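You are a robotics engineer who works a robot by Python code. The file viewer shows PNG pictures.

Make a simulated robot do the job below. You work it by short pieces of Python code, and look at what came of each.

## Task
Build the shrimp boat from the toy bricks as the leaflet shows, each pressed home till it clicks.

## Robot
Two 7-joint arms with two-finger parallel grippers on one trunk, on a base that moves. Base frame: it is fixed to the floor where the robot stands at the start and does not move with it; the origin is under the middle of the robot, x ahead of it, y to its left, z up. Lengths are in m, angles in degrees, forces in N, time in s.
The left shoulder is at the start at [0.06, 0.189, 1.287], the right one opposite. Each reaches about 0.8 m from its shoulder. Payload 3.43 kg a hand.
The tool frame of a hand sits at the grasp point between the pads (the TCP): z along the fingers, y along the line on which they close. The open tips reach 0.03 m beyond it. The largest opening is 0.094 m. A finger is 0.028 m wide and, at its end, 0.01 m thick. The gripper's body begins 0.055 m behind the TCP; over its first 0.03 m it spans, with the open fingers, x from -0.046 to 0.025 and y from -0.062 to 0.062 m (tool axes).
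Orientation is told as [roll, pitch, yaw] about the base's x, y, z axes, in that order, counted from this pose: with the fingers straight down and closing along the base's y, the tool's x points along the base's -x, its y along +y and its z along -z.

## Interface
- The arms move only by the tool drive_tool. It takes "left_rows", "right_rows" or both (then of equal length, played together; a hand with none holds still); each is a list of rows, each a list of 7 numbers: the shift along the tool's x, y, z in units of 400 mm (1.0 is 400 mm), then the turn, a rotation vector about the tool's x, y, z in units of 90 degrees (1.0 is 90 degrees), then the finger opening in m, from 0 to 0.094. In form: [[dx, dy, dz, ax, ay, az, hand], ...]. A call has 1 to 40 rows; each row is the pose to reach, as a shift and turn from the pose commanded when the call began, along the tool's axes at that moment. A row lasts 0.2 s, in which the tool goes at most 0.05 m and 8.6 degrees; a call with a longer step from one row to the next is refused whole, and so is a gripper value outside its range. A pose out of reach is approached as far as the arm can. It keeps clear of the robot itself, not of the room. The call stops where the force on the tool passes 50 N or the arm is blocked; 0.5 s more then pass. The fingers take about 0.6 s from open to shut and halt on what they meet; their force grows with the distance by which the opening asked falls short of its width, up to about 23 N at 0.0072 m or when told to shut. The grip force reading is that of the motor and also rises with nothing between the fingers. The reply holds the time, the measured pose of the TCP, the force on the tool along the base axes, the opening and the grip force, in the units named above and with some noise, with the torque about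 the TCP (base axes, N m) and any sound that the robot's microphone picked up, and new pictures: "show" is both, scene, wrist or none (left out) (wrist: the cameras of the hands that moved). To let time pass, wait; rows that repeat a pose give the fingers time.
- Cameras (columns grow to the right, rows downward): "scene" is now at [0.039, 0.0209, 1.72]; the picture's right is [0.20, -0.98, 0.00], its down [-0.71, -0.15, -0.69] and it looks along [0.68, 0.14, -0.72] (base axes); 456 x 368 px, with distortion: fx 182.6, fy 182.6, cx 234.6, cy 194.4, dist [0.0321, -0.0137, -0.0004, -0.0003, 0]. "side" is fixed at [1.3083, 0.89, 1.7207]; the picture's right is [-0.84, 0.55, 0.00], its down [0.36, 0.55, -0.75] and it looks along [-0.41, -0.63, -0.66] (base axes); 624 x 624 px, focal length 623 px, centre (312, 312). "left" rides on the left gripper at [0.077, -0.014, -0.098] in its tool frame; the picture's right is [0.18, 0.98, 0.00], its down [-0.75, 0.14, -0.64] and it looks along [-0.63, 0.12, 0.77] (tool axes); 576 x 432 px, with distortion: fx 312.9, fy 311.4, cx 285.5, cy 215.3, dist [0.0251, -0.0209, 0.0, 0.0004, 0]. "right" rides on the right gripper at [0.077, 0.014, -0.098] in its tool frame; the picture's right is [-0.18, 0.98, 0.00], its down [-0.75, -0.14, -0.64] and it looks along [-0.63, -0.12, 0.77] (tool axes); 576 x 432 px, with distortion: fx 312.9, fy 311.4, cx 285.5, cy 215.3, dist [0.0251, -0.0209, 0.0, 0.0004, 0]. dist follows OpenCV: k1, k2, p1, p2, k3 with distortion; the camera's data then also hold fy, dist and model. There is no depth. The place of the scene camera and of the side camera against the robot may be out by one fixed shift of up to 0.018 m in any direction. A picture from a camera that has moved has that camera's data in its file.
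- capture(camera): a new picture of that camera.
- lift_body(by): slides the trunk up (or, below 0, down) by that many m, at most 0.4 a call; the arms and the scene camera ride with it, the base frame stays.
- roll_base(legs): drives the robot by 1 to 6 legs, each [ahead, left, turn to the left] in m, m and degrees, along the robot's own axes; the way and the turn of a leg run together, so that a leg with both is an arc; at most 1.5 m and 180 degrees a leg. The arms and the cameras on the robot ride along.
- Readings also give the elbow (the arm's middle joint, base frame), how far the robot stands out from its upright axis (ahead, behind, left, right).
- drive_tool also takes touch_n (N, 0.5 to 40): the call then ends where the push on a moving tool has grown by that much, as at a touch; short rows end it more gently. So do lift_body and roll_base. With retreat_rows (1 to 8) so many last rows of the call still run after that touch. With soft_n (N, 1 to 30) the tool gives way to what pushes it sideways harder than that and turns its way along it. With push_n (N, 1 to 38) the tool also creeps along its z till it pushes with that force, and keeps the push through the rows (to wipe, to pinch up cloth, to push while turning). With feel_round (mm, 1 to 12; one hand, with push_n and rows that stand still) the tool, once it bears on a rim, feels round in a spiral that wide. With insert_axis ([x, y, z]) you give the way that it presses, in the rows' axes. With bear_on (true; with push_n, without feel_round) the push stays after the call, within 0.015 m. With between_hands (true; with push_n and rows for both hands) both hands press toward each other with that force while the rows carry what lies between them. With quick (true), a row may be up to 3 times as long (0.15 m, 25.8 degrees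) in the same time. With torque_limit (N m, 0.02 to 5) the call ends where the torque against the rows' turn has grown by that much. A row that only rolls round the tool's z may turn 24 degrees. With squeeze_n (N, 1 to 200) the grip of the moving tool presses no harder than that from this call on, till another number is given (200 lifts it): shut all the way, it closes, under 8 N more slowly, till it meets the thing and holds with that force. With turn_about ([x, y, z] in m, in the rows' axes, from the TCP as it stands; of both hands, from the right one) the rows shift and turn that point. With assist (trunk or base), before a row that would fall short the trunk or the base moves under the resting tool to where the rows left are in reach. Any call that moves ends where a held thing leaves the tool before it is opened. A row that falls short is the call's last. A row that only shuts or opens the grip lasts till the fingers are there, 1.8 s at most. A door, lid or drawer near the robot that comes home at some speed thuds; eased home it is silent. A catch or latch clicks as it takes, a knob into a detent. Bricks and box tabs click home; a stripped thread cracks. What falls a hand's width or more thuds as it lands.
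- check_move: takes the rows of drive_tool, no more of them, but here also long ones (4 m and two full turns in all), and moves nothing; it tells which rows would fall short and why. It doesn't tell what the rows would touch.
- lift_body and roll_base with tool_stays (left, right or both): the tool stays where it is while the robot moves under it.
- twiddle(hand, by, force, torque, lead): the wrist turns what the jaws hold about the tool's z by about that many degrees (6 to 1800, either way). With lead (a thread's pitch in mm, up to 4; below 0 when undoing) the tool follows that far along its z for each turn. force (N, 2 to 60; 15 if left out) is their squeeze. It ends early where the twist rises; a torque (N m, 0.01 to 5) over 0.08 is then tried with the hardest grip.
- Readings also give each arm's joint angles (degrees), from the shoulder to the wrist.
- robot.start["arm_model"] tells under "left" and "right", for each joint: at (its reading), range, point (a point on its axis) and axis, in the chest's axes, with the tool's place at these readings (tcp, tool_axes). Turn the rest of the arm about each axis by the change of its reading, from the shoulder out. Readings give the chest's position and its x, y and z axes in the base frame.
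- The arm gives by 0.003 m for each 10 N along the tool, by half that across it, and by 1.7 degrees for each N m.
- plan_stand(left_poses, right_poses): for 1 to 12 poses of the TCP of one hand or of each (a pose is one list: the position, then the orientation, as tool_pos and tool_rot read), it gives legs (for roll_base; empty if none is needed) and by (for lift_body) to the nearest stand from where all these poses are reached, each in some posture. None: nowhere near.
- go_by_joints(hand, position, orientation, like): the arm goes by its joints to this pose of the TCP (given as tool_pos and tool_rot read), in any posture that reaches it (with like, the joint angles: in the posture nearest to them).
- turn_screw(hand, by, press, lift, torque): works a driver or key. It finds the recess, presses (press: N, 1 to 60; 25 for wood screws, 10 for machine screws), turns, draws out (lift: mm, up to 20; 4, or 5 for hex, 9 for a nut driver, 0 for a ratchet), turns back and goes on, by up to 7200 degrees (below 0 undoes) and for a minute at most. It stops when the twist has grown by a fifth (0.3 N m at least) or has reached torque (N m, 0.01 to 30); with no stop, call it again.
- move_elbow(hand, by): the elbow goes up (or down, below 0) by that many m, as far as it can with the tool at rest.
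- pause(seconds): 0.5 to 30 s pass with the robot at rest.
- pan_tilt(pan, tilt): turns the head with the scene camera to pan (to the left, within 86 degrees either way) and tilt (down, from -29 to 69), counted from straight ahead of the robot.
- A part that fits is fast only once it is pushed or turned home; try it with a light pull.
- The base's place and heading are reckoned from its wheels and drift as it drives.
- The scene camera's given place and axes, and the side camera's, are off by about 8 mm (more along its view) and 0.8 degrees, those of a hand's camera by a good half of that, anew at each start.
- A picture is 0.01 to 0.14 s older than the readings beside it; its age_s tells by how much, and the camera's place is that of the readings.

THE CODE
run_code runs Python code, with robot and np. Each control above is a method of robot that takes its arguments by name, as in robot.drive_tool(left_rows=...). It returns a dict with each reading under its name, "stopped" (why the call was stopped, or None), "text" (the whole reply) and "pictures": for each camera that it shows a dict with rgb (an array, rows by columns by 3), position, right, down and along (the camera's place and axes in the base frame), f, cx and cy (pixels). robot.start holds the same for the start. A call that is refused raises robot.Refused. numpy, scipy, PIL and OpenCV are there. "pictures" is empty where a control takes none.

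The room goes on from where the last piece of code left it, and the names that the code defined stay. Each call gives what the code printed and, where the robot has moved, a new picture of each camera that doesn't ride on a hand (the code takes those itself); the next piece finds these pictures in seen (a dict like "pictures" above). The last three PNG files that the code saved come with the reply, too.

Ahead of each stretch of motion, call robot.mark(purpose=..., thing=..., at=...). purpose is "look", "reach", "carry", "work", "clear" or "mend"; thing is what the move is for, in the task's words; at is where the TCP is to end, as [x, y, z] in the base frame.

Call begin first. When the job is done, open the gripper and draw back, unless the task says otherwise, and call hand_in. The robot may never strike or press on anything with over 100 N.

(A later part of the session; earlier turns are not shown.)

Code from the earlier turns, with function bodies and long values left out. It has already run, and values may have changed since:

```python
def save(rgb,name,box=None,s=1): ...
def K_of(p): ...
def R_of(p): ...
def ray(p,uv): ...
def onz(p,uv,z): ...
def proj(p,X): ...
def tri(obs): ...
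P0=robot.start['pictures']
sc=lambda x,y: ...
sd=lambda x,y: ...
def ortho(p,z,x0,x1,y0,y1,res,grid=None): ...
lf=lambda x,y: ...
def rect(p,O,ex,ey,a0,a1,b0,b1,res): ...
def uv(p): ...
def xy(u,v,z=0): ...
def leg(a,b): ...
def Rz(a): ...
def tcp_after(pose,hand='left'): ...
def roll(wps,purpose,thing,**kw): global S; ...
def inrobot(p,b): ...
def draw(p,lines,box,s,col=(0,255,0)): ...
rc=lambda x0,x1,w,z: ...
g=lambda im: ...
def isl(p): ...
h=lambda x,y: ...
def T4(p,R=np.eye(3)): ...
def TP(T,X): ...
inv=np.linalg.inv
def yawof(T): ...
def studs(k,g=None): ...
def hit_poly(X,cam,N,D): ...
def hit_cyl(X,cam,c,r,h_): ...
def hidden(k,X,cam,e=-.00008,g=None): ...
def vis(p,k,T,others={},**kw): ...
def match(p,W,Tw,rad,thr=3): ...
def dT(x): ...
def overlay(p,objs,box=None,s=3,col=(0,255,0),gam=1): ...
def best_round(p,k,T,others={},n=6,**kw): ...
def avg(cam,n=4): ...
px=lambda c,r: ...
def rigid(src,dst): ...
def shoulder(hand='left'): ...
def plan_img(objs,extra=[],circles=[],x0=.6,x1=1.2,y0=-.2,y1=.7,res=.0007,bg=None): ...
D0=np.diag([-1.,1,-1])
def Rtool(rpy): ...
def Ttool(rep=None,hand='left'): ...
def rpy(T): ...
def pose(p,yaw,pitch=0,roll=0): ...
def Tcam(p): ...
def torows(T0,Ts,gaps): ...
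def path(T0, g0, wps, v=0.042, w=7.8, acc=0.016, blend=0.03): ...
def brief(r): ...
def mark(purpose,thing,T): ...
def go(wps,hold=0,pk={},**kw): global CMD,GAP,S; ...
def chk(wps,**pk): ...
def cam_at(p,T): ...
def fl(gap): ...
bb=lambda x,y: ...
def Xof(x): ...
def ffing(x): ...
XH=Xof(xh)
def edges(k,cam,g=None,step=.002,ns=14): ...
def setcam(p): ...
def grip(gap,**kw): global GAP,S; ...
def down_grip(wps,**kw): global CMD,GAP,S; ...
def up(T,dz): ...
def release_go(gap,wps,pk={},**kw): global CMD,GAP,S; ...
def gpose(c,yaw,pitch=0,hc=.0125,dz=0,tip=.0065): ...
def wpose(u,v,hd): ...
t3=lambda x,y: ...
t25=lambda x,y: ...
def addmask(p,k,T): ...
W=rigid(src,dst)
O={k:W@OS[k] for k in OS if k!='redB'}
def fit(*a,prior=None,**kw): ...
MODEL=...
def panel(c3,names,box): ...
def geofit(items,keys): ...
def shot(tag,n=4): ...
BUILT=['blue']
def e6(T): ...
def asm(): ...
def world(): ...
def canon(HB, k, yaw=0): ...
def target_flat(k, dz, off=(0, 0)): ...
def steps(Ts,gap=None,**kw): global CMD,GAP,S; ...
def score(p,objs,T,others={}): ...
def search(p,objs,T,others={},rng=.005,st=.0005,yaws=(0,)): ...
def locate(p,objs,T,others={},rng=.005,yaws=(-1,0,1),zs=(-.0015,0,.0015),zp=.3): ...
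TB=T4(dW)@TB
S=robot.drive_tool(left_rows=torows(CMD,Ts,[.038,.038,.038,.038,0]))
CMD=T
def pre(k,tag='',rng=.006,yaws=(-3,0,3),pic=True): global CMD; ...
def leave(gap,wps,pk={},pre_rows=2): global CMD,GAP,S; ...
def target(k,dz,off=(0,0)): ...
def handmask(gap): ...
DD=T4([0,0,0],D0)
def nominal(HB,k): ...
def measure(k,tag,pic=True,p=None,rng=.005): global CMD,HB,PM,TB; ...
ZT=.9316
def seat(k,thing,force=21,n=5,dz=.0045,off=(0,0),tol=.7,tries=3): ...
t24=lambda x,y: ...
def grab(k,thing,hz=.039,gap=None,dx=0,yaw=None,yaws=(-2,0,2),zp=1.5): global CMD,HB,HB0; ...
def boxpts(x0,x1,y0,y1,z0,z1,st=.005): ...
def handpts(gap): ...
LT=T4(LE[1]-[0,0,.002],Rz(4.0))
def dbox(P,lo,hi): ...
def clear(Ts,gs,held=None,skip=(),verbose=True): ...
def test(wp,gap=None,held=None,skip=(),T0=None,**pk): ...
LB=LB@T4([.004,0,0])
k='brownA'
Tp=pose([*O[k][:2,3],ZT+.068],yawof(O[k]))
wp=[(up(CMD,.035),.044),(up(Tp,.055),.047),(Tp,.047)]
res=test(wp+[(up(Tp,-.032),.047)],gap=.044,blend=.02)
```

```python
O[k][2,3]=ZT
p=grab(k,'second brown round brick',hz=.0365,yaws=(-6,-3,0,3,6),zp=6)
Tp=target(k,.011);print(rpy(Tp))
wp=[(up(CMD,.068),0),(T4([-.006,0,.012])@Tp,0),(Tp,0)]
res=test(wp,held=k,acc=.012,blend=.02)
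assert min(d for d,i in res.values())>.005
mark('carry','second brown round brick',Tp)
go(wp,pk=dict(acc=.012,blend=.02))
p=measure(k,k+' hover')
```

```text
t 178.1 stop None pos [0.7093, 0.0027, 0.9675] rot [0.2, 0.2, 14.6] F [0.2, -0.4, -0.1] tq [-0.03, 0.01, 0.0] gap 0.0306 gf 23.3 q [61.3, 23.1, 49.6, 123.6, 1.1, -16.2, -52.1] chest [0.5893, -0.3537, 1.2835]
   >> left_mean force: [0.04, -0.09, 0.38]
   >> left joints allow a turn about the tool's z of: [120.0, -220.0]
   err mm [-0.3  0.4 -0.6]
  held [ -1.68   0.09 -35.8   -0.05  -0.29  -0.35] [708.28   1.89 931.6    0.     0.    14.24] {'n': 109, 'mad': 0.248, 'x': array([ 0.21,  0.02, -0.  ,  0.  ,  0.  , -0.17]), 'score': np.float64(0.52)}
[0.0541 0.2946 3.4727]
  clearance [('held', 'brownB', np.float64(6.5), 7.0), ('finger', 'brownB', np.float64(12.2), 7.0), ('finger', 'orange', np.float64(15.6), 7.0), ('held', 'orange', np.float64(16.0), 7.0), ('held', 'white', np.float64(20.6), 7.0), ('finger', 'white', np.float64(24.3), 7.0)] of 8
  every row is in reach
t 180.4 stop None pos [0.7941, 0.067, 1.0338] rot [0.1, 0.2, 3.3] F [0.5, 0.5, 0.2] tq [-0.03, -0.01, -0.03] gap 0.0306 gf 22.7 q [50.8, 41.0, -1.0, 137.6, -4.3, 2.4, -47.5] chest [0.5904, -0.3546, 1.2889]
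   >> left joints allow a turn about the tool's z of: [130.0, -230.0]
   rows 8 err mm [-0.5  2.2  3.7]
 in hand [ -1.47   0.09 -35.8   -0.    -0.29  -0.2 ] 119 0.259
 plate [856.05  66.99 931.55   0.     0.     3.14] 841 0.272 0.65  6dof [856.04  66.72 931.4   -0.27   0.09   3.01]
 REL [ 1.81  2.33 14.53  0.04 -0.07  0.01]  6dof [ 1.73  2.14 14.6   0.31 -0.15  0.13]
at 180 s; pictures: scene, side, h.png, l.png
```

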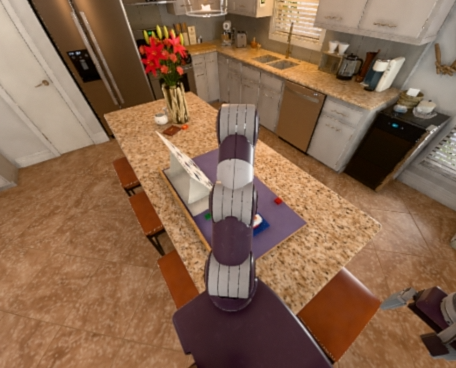

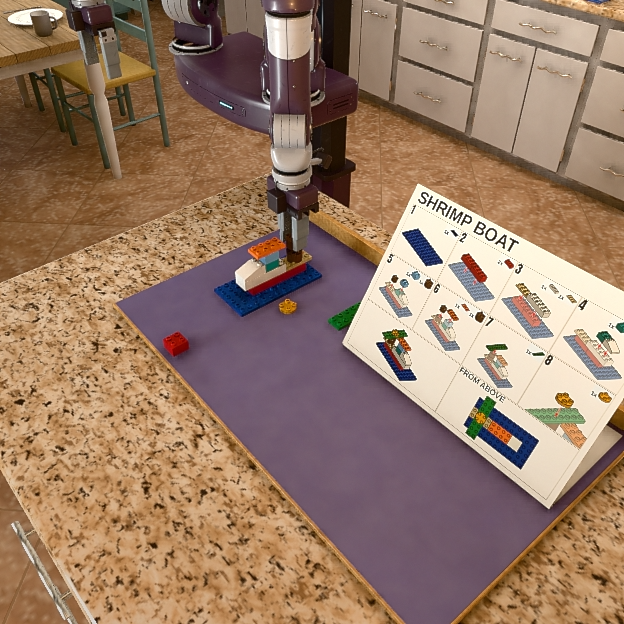

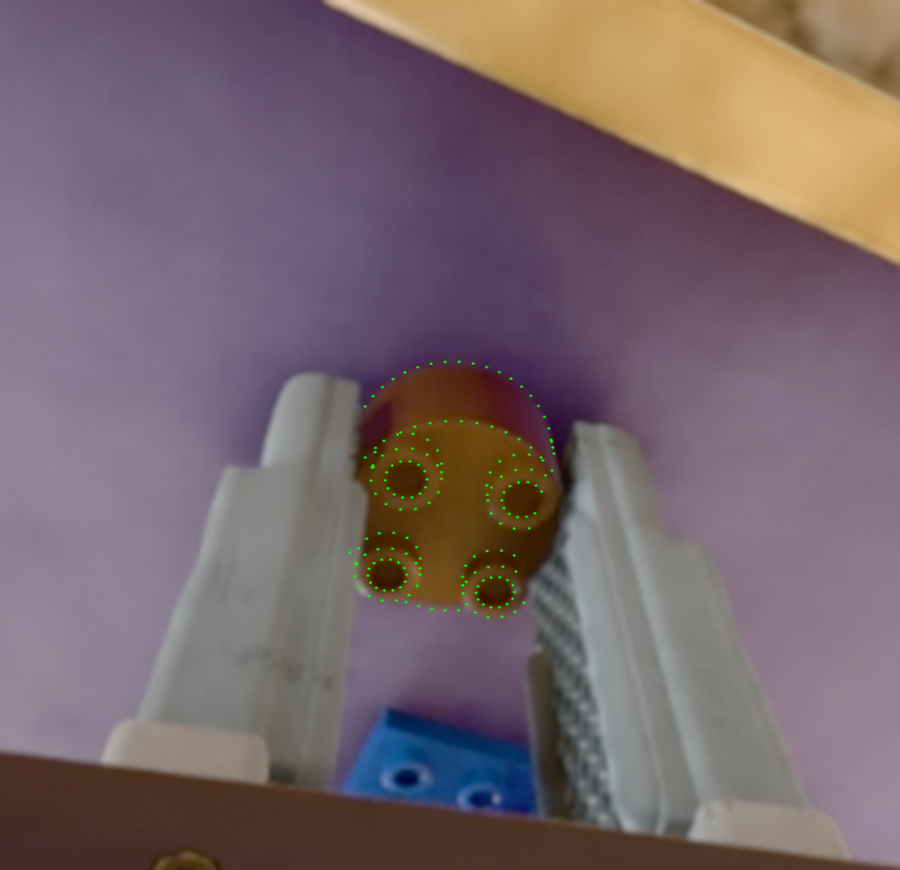

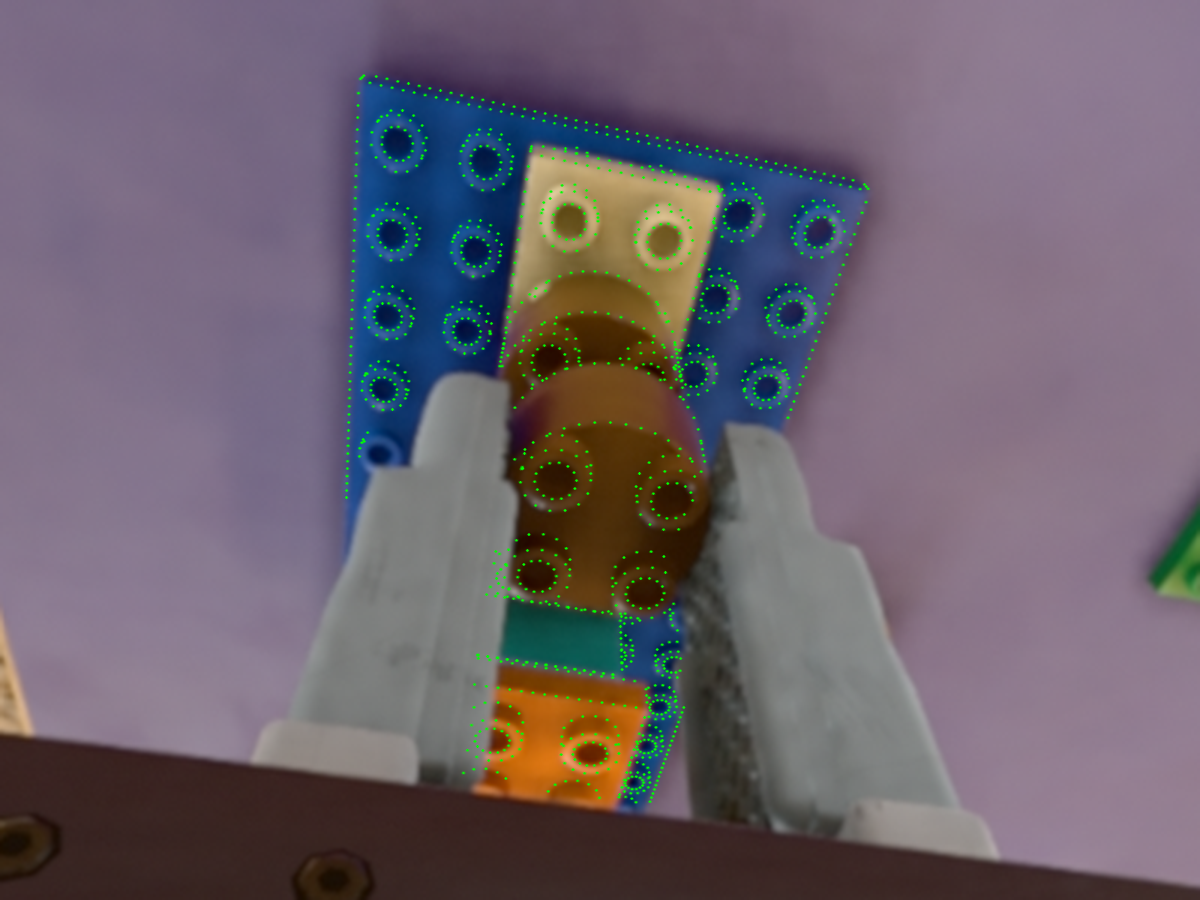

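```python
p=seat('brownA','second brown round brick',force=21)
```

```text
t 181.3 stop None pos [0.793, 0.0621, 1.0226] rot [0.0, 0.0, 3.4] F [-0.8, -0.3, -0.3] tq [0.0, 0.03, -0.02] gap 0.0306 gf 22.7 q [50.7, 38.7, 5.7, 134.8, -6.5, 0.8, -45.2] chest [0.5901, -0.3553, 1.2845]
   >> left joints allow a turn about the tool's z of: [280.0, -220.0]
 in hand [ -1.55   0.14 -35.8   -0.    -0.29  -0.04] 110 0.308
 plate [857.58  67.35 931.97   0.     0.     3.2 ] 759 0.247 0.57  6dof [857.66  67.25 932.27  -0.08  -0.23   3.15]
 REL [-0.79 -2.5   4.07 -0.01 -0.23  0.14]  6dof [-0.64 -2.54  4.02  0.07 -0.01  0.2 ]
t 181.9 stop None pos [0.7926, 0.0646, 1.0229] rot [0.2, 0.1, 3.4] F [0.5, -0.4, -0.1] tq [-0.01, 0.0, 0.01] gap 0.0306 gf 22.9 q [50.9, 38.6, 6.1, 134.1, -7.2, 1.2, -44.6] chest [0.5901, -0.3551, 1.2846]
   >> left joints allow a turn about the tool's z of: [280.0, -220.0]
 in hand [ -1.53   0.11 -35.8   -0.    -0.29  -0.1 ] 112 0.344
 plate [856.77  67.36 931.63   0.     0.     3.08] 764 0.243 0.68  6dof [856.81  67.31 931.81  -0.08  -0.13   3.06]
 REL [-0.44 -0.12  4.08  0.1  -0.2   0.19]  6dof [-0.36 -0.18  4.04  0.19 -0.07  0.22]
t 183.2 stop None pos [0.7922, 0.0655, 1.0181] rot [0.2, 0.0, 3.3] F [2.1, 0.7, 22.5] tq [-0.07, -0.01, 0.01] gap 0.0306 gf 23.3 q [51.0, 37.6, 10.0, 131.4, -8.5, 0.8, -43.6] chest [0.5906, -0.3567, 1.2864]
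   >> left_mean force: [0.17, 0.14, 13.66]
   >> left joints allow a turn about the tool's z of: [280.0, -220.0]
   >> heard: click
 in hand [ -1.58   0.16 -35.8   -0.    -0.29  -0.01] 104 0.27
 plate [856.3   68.56 932.22   0.     0.     3.15] 767 0.266 0.69  6dof [856.35  68.54 932.4   -0.01  -0.16   3.13]
 REL [ 0.07  0.23 -0.32  0.25 -0.27  0.18]  6dof [ 0.16  0.22 -0.32  0.27 -0.11  0.2 ]
at 183 s; pictures: scene, side, l.png
```

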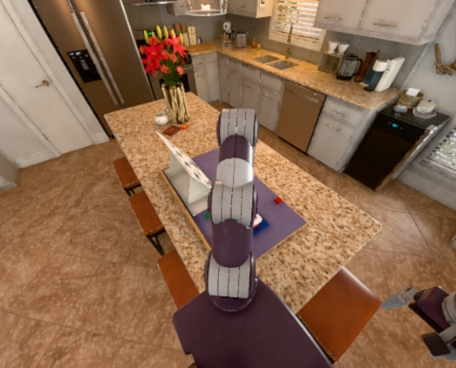

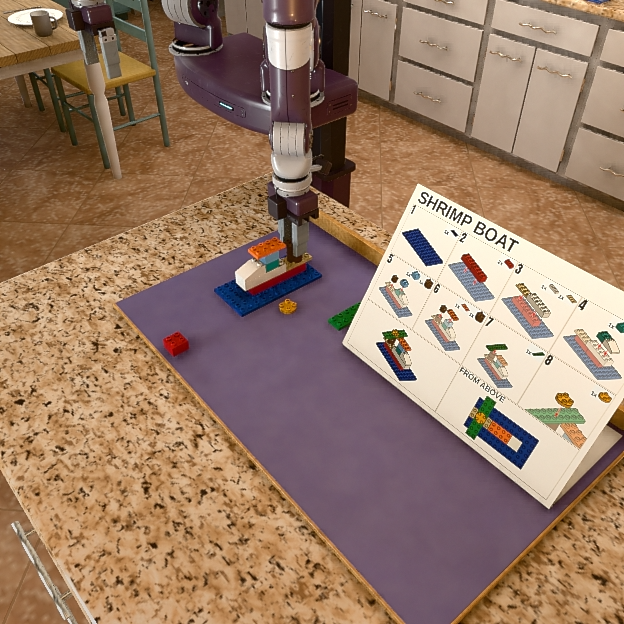

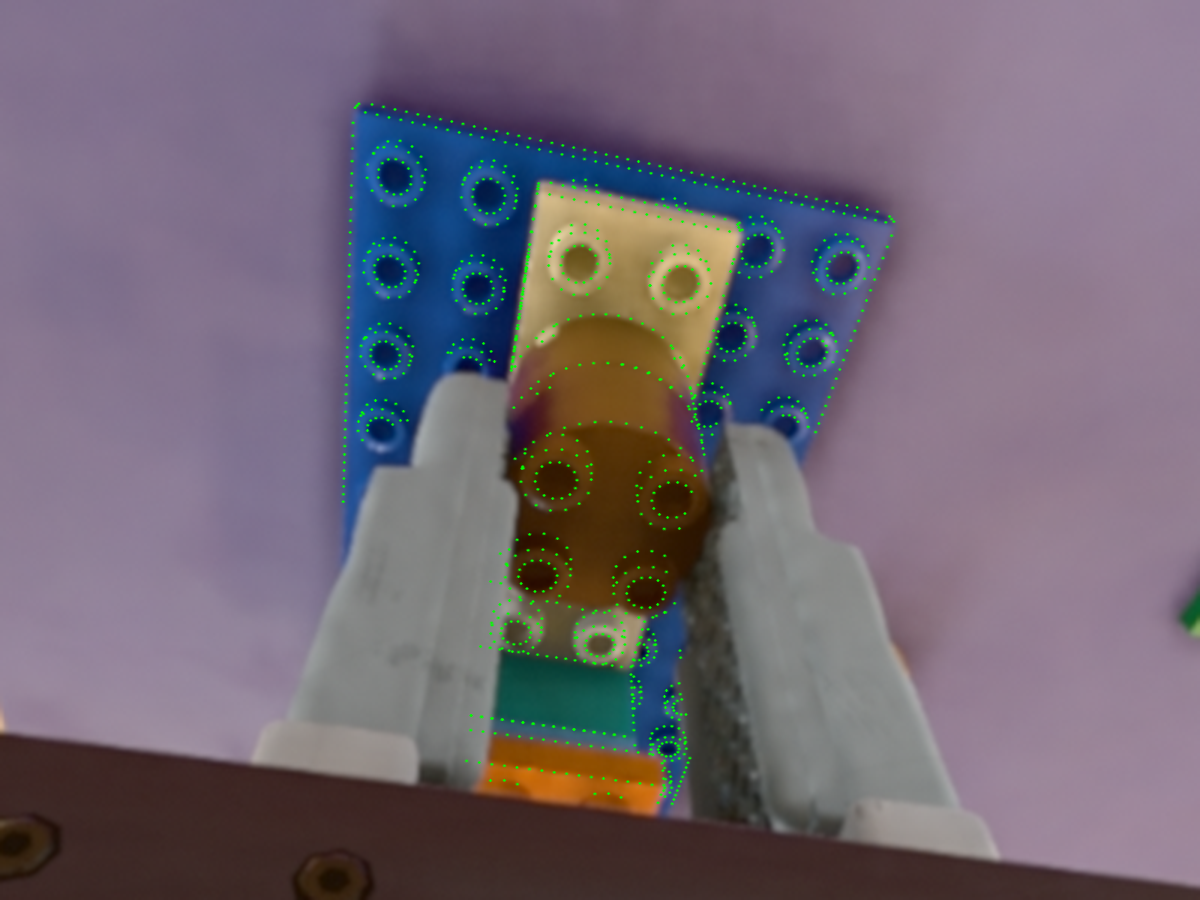

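```python
BUILT.append('brownA')
c=cam_at(P0['left'],XH)
def onx(c,uvs,x):
    v=ray(c,uvs);return c['position']+v*((x-c['position'][0])/v[:,0])[:,None]
l3=lambda x,y:(90+x/3-.5,y/3-.5)
print('left finger',onx(c,[l3(508,381),l3(450,373),l3(424,400),l3(412,466),l3(374,467),l3(348,540),l3(290,720)],.014)*1000)
print('right finger',onx(c,[l3(727,423),l3(775,428),l3(797,455),l3(816,535),l3(860,548),l3(885,620),l3(965,795)],.014)*1000)
print('body',onz(c,[h(150,486),h(1040,599)],-.055)*1000, onx(c,[h(14,668),h(1150,770)],.025)*1000)
# side camera registered to the present frame through the boat
sdn=avg('side',8);Tsd=fit(sdn,asm(),inv(W)@T4([0,0,-.002])@TB,dof=(0,1,2,5),rads=(3,2,1.5,1,1),verbose=True);print(e6(Tsd))
sdw=cam_at(sdn,TB@inv(Tsd)@Tcam(sdn))
t=np.linspace(0,2*np.pi,49)
Ls=[TP(CMD,rc(-.025,.025,.052,z)) for z in(-.055,-.105)]+[TP(CMD,np.c_[.04*np.cos(t),.04*np.sin(t),0*t+z]) for z in(-.135,-.165)]
save(np.hstack([g(draw(sdw,Ls,(235,90,355,300),6)),g(draw(sdw,[],(235,90,355,300),6))]),'a.png')
```

```text
left finger [[ 14.     -16.1487  30.8537]
 [ 14.     -24.424   30.0589]
 [ 14.     -26.8038  20.4274]
 [ 14.     -25.8485   2.8714]
 [ 14.     -30.0816   1.1952]
 [ 14.     -30.0701 -14.3633]
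 [ 14.     -29.546  -41.4238]]
right finger [[ 14.      16.4892  29.8838]
 [ 14.      24.043   31.0554]
 [ 14.      26.1794  23.51  ]
 [ 14.      25.0553   2.384 ]
 [ 14.      30.5783   0.9888]
 [ 14.      30.2306 -13.6895]
 [ 14.      31.5703 -39.5672]]
body [[ 23.4712 -47.1211 -55.    ]
 [ 23.4045  48.4061 -55.    ]] [[ 25.     -46.4152 -74.6288]
 [ 25.      46.2136 -74.4444]]
{'n': 2317, 'mad': 0.273, 'x': array([ 6.13, 10.96, 12.39,  0.  ,  0.  , -0.53])}
[856.83  47.32 955.41   0.     0.     5.36]
at 183 s; pictures: a.png
```

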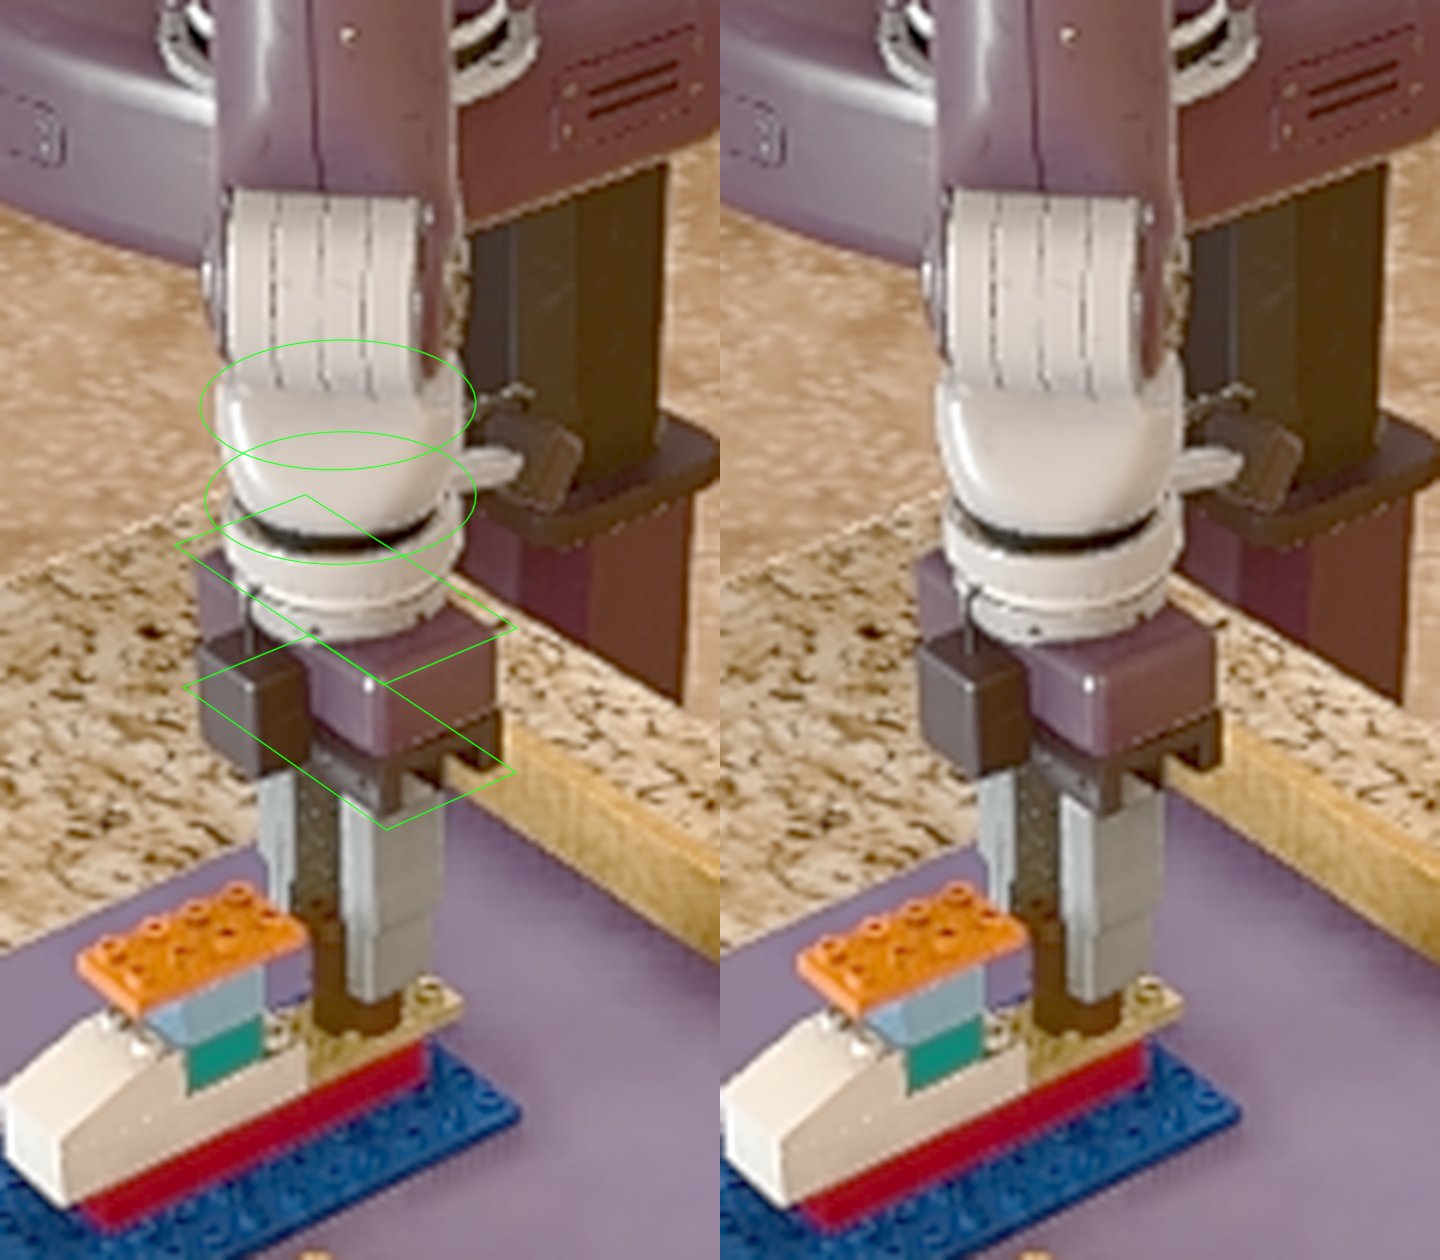

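```python
def handpts(gap):
    gap=max(gap,.031);D={}
    D['finger']=np.vstack([boxpts(-.0145,.0145,s*gap/2,s*(gap/2+t),z0,z1,.004) for s in(-1,1) for t,z0,z1 in((.011,.002,.03),(.016,-.055,.002))])
    D['body']=np.vstack([boxpts(-.025,.025,-.049,.049,-.105,-.055),boxpts(-.048,0,-.016,.016,-.11,-.055)])
    t=np.arange(48)*np.pi/24;D['wrist']=np.vstack([np.c_[r_*np.cos(t),r_*np.sin(t),0*t+z] for z in np.arange(-.245,-.1,.006) for r_ in[.038 if z>-.168 else .052]])
    D['cam']=boxpts(.06,.108,-.037,.008,-.135,-.085);return D
k='green'
Tp=pose(TP(O[k],[0,-.024,.058]),yawof(O[k]));Tg=pose(TP(O[k],[0,-.018,.0322]),yawof(O[k]))
wp=[(T4([-.004,0,.04])@CMD,.044),(T4([0,-.012,.06])@Tp,.078),(Tp,.078)]
res=test(wp+[(up(Tg,.014),.078),(Tg,.078)],gap=.044,blend=.02);print({a:round(d*1000,1) for a,(d,i) in res.items() if a[1]=='leaflet'})
assert min(d for d,i in res.values())>.004
mark('reach','green 2x8 plate',Tp)
leave(.044,wp,pk=dict(blend=.02,acc=.012))
p=pre(k)
print('leaflet edge check');save(draw(p,[TP(LB,[[0,0,0],[0,0,.05],[0,0,.09]]),TP(LT,[[0,0,.002],[-.05,0,.002],[-.11,0,.002],[-.15,0,.002]])],(250,0,576,320),3),'a.png')
```

```text
clearance [('finger', 'green', np.float64(4.7), 7.0), ('finger', 'brownA', np.float64(5.3), 0.3), ('finger', 'brownB', np.float64(12.9), 0.0), ('finger', 'leaflet', np.float64(12.9), 6.7), ('body', 'leaflet', np.float64(14.7), 8.0), ('finger', 'orange', np.float64(17.8), 0.0)] of 9
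  every row is in reach
{('finger', 'leaflet'): np.float64(12.9), ('body', 'leaflet'): np.float64(14.7), ('wrist', 'leaflet'): np.float64(18.5), ('cam', 'leaflet'): np.float64(65.6)}
t 185.8 stop None pos [0.7627, 0.2096, 0.9916] rot [-0.4, 0.1, 3.1] F [0.2, 0.2, -0.1] tq [0.03, -0.04, 0.0] gap 0.0779 gf 0.0 q [67.0, 50.0, 8.3, 103.1, 0.2, 18.9, -68.3] chest [0.5919, -0.3539, 1.2874]
   >> left joints allow a turn about the tool's z of: [100.0, -240.0]
   err mm [-1.2 -1.   2.1]
  green [762.55 233.51 931.51   0.     0.     3.46] {'n': 643, 'mad': 0.198, 'x': array([ 0.16, -0.03, -0.09,  0.  ,  0.  , -0.17]), 'score': np.float64(0.74)} in tool [  1.61  23.98 -59.79   0.37  -0.15   0.27]
leaflet edge check
at 186 s; pictures: scene, side, l.png, a.png
```

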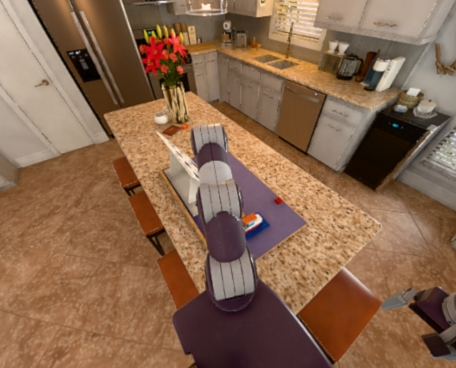

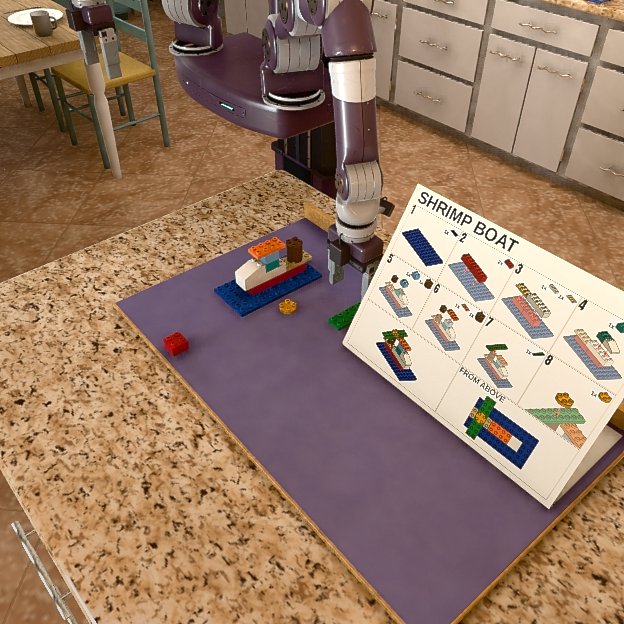

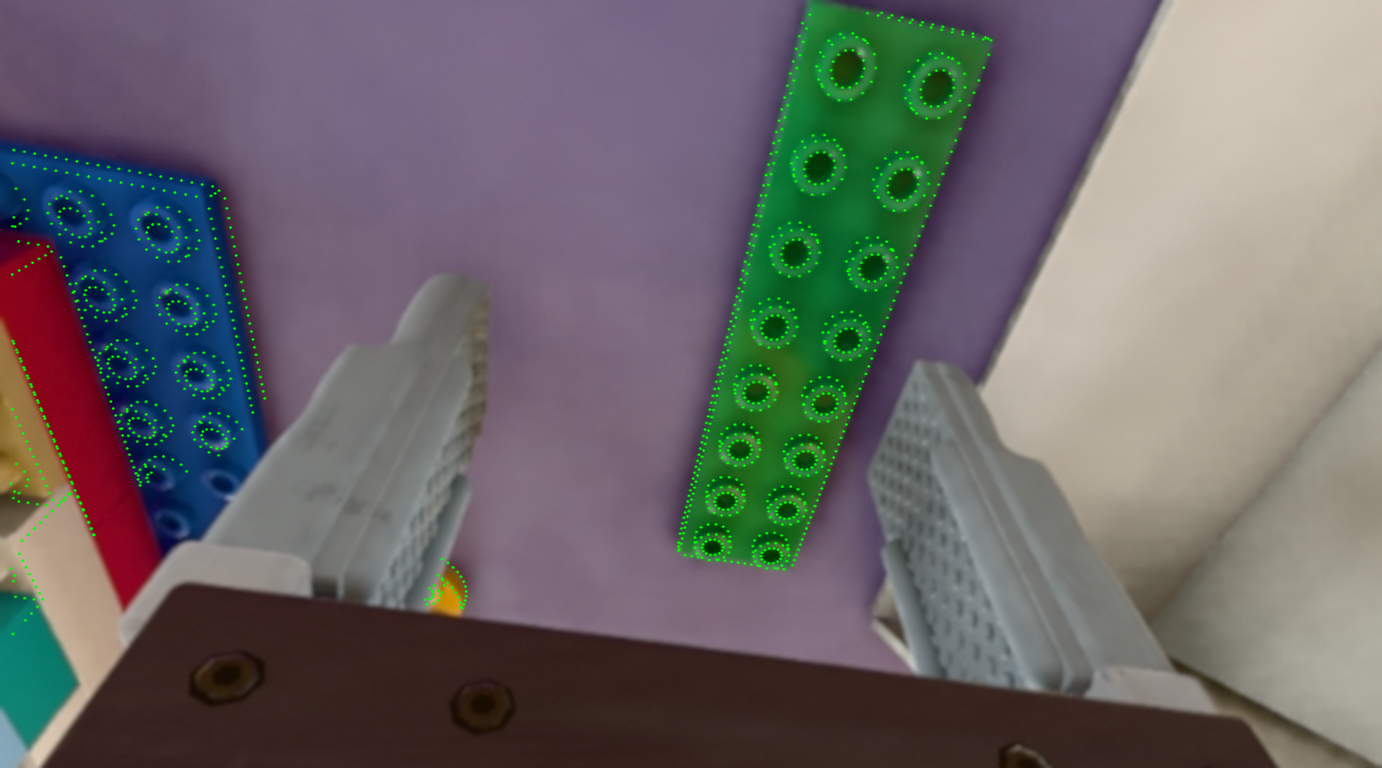

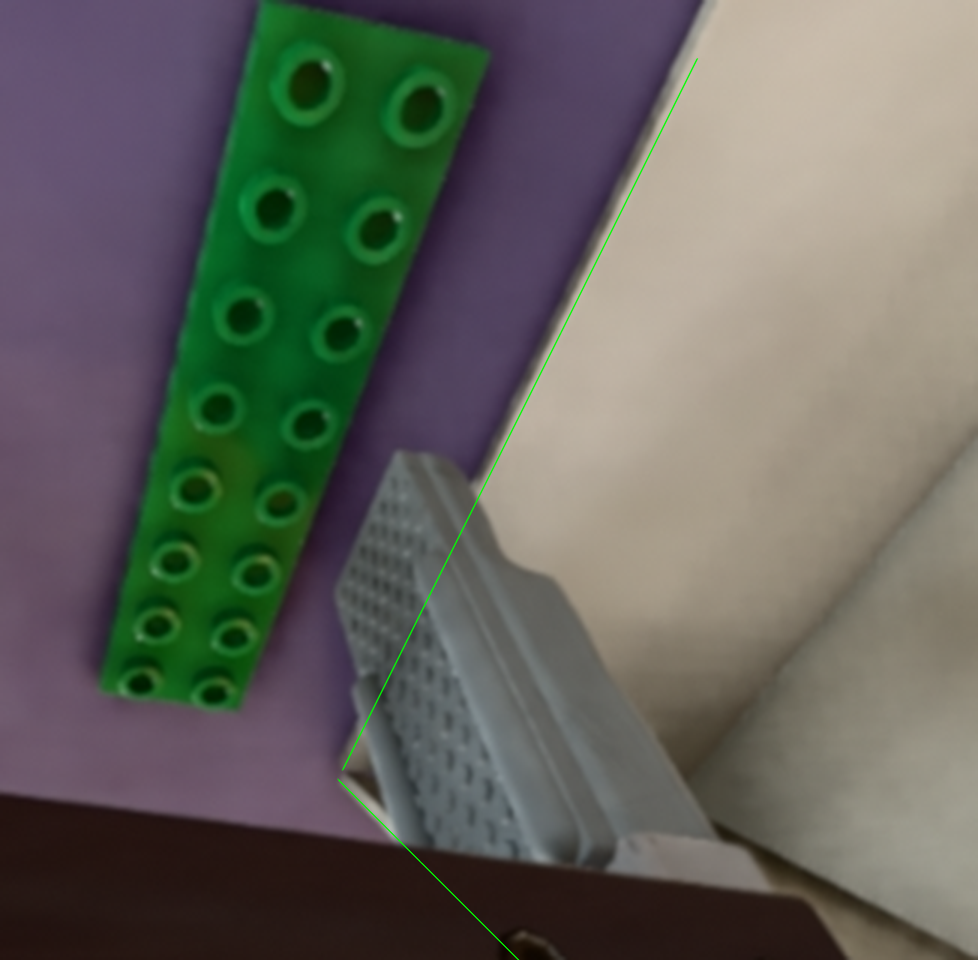

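```python
Tg=pose(TP(O[k],[0,-.016,.0335]),yawof(O[k]))
mark('reach','green 2x8 plate',Tg)
steps([T4([0,-.002,.019])@Tg,up(Tg,.010),up(Tg,.003),Tg])
p=pre(k,'2',rng=.003,yaws=(0,),pic=False);e=e6(DD@inv(CMD)@O[k])
assert S['stopped'] is None and abs(e[0])<4 and 10<e[1]<22 and -37<e[2]<-29
dz=(e[2]+32.0)/1000;T=T4(CMD[:3,:3]@D0@[e[0]/1000,0,dz])@CMD
Ts=[T]*5;S=robot.drive_tool(left_rows=torows(CMD,Ts,[.066,.054,.043,.035,0]));brief(S);GAP=0.
p=shot('green held');CMD=p['tool'].copy()
T=locate(p,k,T4([*CMD[:2,3],ZT],Rz(rpy(CMD)[2])),rng=.005,zs=(0,),zp=.5);HB=inv(CMD)@T;HB0=HB.copy();print('  held',e6(DD@HB),e6(T),fit.info)
save(overlay(p,{k:T},(140,0,440,290),3,gam=.7),'h.png')
```

```text
t 187.5 stop None pos [0.764, 0.2183, 0.9643] rot [-0.1, -0.2, 3.8] F [0.0, -1.8, 0.2] tq [0.01, -0.02, -0.01] gap 0.0779 gf 0.1 q [67.1, 54.4, 8.9, 99.4, 0.5, 17.1, -68.2] chest [0.5919, -0.3537, 1.2874]
   >> left joints allow a turn about the tool's z of: [100.0, -240.0]
  green [764.42 233.9  931.     0.     0.     3.54] {'n': 636, 'mad': 0.225, 'x': array([ 0.4 ,  0.37, -0.6 ,  0.  ,  0.  ,  0.08]), 'score': np.float64(0.73)} in tool [ -0.3   16.91 -32.83  -0.     0.15  -0.23]
t 189.9 stop None pos [0.7636, 0.2171, 0.9631] rot [0.4, 0.2, 3.7] F [0.5, -0.7, -0.7] tq [-0.01, 0.01, -0.01] gap 0.0306 gf 22.8 q [66.9, 54.6, 9.1, 99.5, -1.1, 16.4, -66.4] chest [0.592, -0.3537, 1.2874]
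   >> left_mean force: [-0.01, 0.27, -0.08]
   >> left joints allow a turn about the tool's z of: [100.0, -240.0]
  held [  0.49  -0.11 -30.51  -0.4   -0.15  -0.76] [764.82 217.85 932.17   0.     0.     3.  ] {'n': 512, 'mad': 0.183, 'x': array([-0.09,  0.13,  0.57,  0.  ,  0.  ,  0.24]), 'score': np.float64(0.74)}
at 190 s; pictures: scene, side, h.png
```

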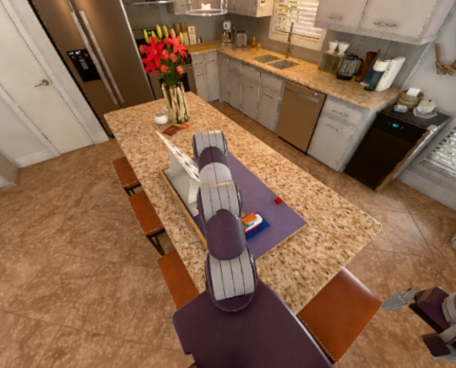

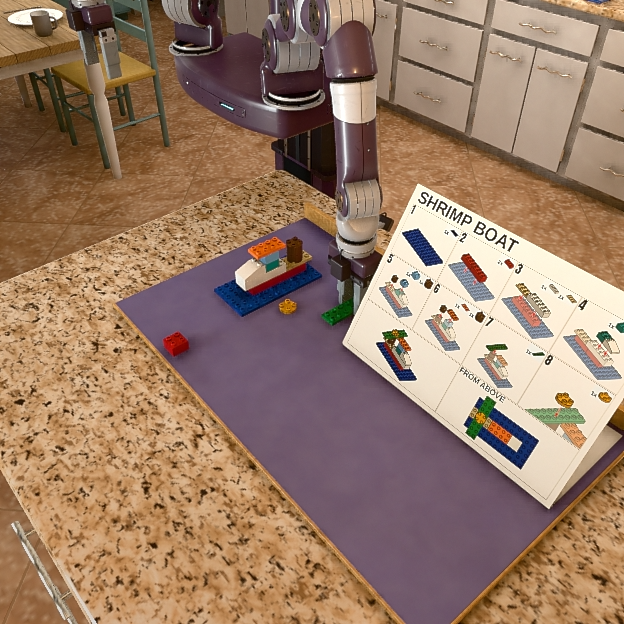

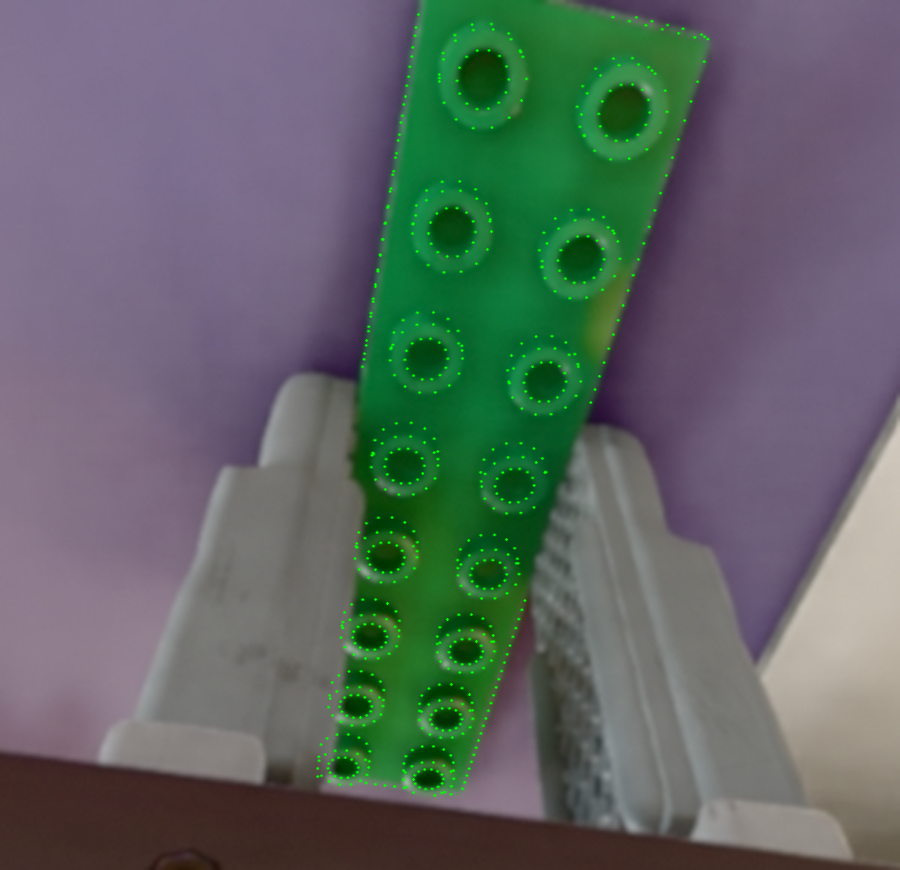

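```python
MODEL['green']=T4(MODEL['green'][:3,3],Rz(-90));MODEL['yellow']=T4(MODEL['yellow'][:3,3],Rz(-90))
Tp=target(k,.013,(0,-.006));Tp=pose(Tp[:3,3],rpy(Tp)[2]);print(Tp[:3,3],rpy(Tp))
wp=[(T4([0,-.012,.025])@CMD,0),(pose([.762,.165,ZT+.125],-25),0),(pose([.778,.075,ZT+.135],-84),0),(Tp,0)]
res=test(wp,held=k,acc=.012,blend=.02);print({a:round(d*1000,1) for a,(d,i) in res.items() if a[1]=='leaflet'})
assert min(d for d,i in res.values())>.005
mark('carry','green 2x8 plate',Tp)
go(wp,pk=dict(acc=.012,blend=.02))
p=measure(k,k+' hover')
```

```text
[0.7863 0.0651 1.0461] [  0.       0.     -86.0898]
  clearance [('held', 'orange', np.float64(5.3), 8.3), ('held', 'brownA', np.float64(8.4), 15.0), ('finger', 'brownA', np.float64(9.0), 15.0), ('finger', 'orange', np.float64(11.4), 15.0), ('body', 'leaflet', np.float64(17.6), 0.0), ('held', 'lblue', np.float64(20.8), 8.3)] of 16
  every row is in reach
{('finger', 'leaflet'): np.float64(36.5), ('body', 'leaflet'): np.float64(17.6), ('wrist', 'leaflet'): np.float64(24.0), ('cam', 'leaflet'): np.float64(57.2), ('held', 'leaflet'): np.float64(49.2)}
t 193.6 stop None pos [0.785, 0.0638, 1.0477] rot [-0.1, -0.2, -85.8] F [-0.1, 1.0, -0.6] tq [0.02, -0.03, -0.03] gap 0.0306 gf 23.2 q [52.3, 26.6, 17.4, 129.7, 0.6, 6.5, -143.0] chest [0.5919, -0.3551, 1.2866]
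   >> left joints allow a turn about the tool's z of: [30.0, -320.0]
   rows 16 err mm [-1.3 -1.3  1.6]
 in hand [  0.47   0.15 -30.59  -0.    -0.09  -0.75] 488 0.219
 plate [855.43  67.08 931.22   0.     0.     3.12] 1368 0.259 0.69  6dof [855.39  67.05 931.29  -0.07   0.05   3.1 ]
 REL [ 1.51 -6.38 15.41 -0.11 -0.31  0.32]  6dof [ 1.6  -6.42 15.28 -0.06 -0.24  0.34]
at 194 s; pictures: scene, side, l.png
```

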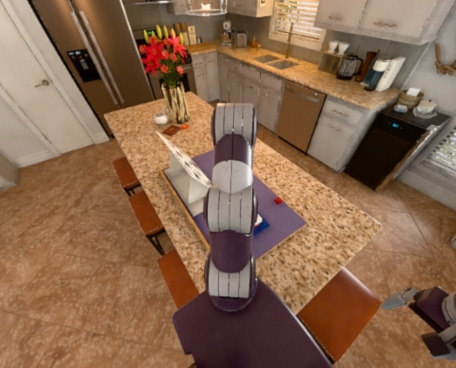

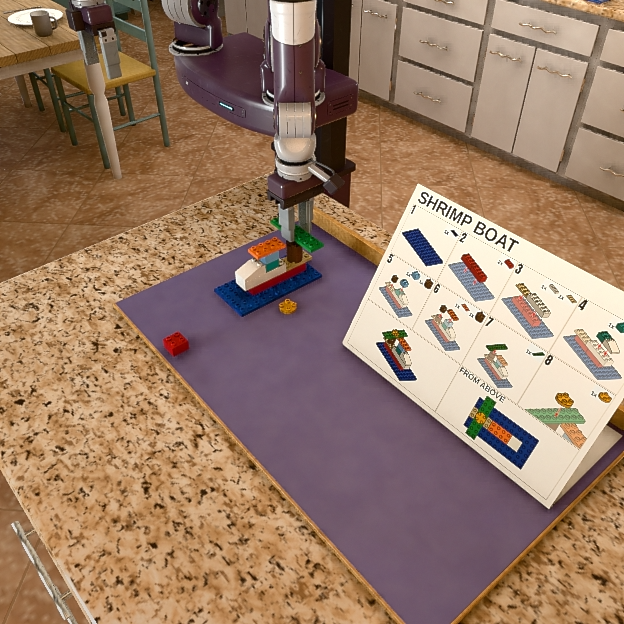

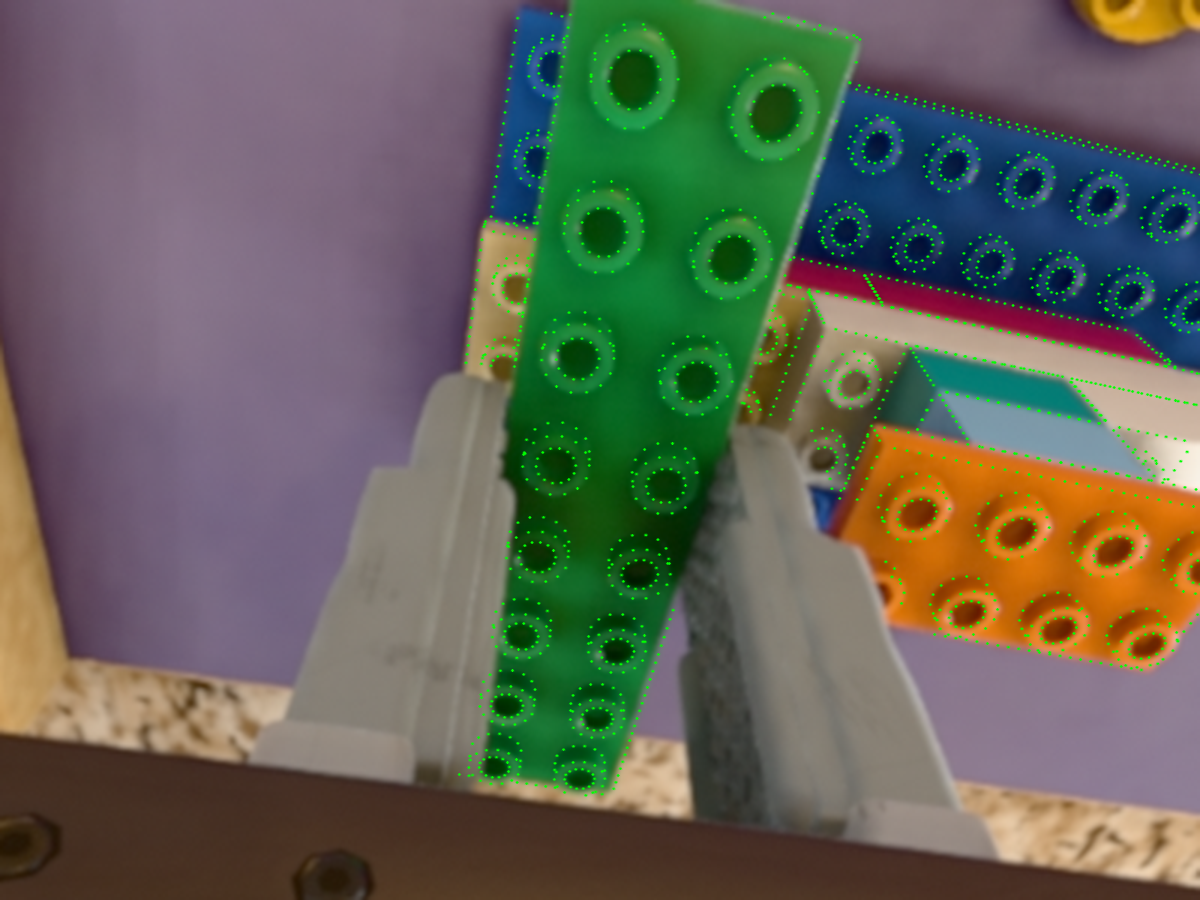

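```python
Ts=[target_flat(k,.011,(0,-.002)),target_flat(k,.0075),target_flat(k,.006)]
mark('carry','green 2x8 plate',Ts[-1]);steps(Ts)
p=measure(k,'green low',pic=False)
if max(abs(p['rel'][:2]))<3: p=seat(k,'green 2x8 plate',force=24)
```

```text
t 194.5 stop None pos [0.7916, 0.0659, 1.0386] rot [-0.1, -0.2, -86.3] F [0.0, 0.4, -0.5] tq [-0.02, 0.0, 0.01] gap 0.0306 gf 23.1 q [51.4, 28.7, 17.8, 127.9, 0.7, 5.8, -142.8] chest [0.5918, -0.355, 1.2866]
   >> left joints allow a turn about the tool's z of: [30.0, -320.0]
 in hand [  0.44   0.14 -30.55  -0.02  -0.05  -0.72] 490 0.231
 plate [856.02  68.01 931.82   0.     0.     3.09] 1322 0.237 0.68  6dof [856.03  68.02 931.77   0.05   0.02   3.08]
 REL [ 0.26 -0.48  5.66 -0.1  -0.24 -0.1 ]  6dof [ 0.21 -0.52  5.68 -0.08 -0.29 -0.1 ]
t 195.7 stop None pos [0.7916, 0.0659, 1.0328] rot [0.2, 0.0, -86.4] F [-0.2, 1.2, 22.1] tq [-0.11, 0.07, -0.03] gap 0.0306 gf 23.1 q [51.5, 29.9, 18.5, 127.0, 1.7, 4.6, -143.9] chest [0.5895, -0.3568, 1.2862]
   >> left_mean force: [0.18, 0.19, 13.33]
   >> left joints allow a turn about the tool's z of: [30.0, -360.0]
   >> heard: click
 in hand [  0.44   0.09 -30.43  -0.01  -0.08  -0.67] 487 0.217
 plate [855.63  69.03 931.76   0.     0.     3.06] 1312 0.242 0.69  6dof [855.62  69.05 931.69   0.07   0.07   3.04]
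 REL [ 0.03 -0.01 -0.16  0.12  0.01 -0.13]  6dof [-0.01 -0.09 -0.17  0.19 -0.06 -0.11]
at 196 s; pictures: scene, side, l.png
```

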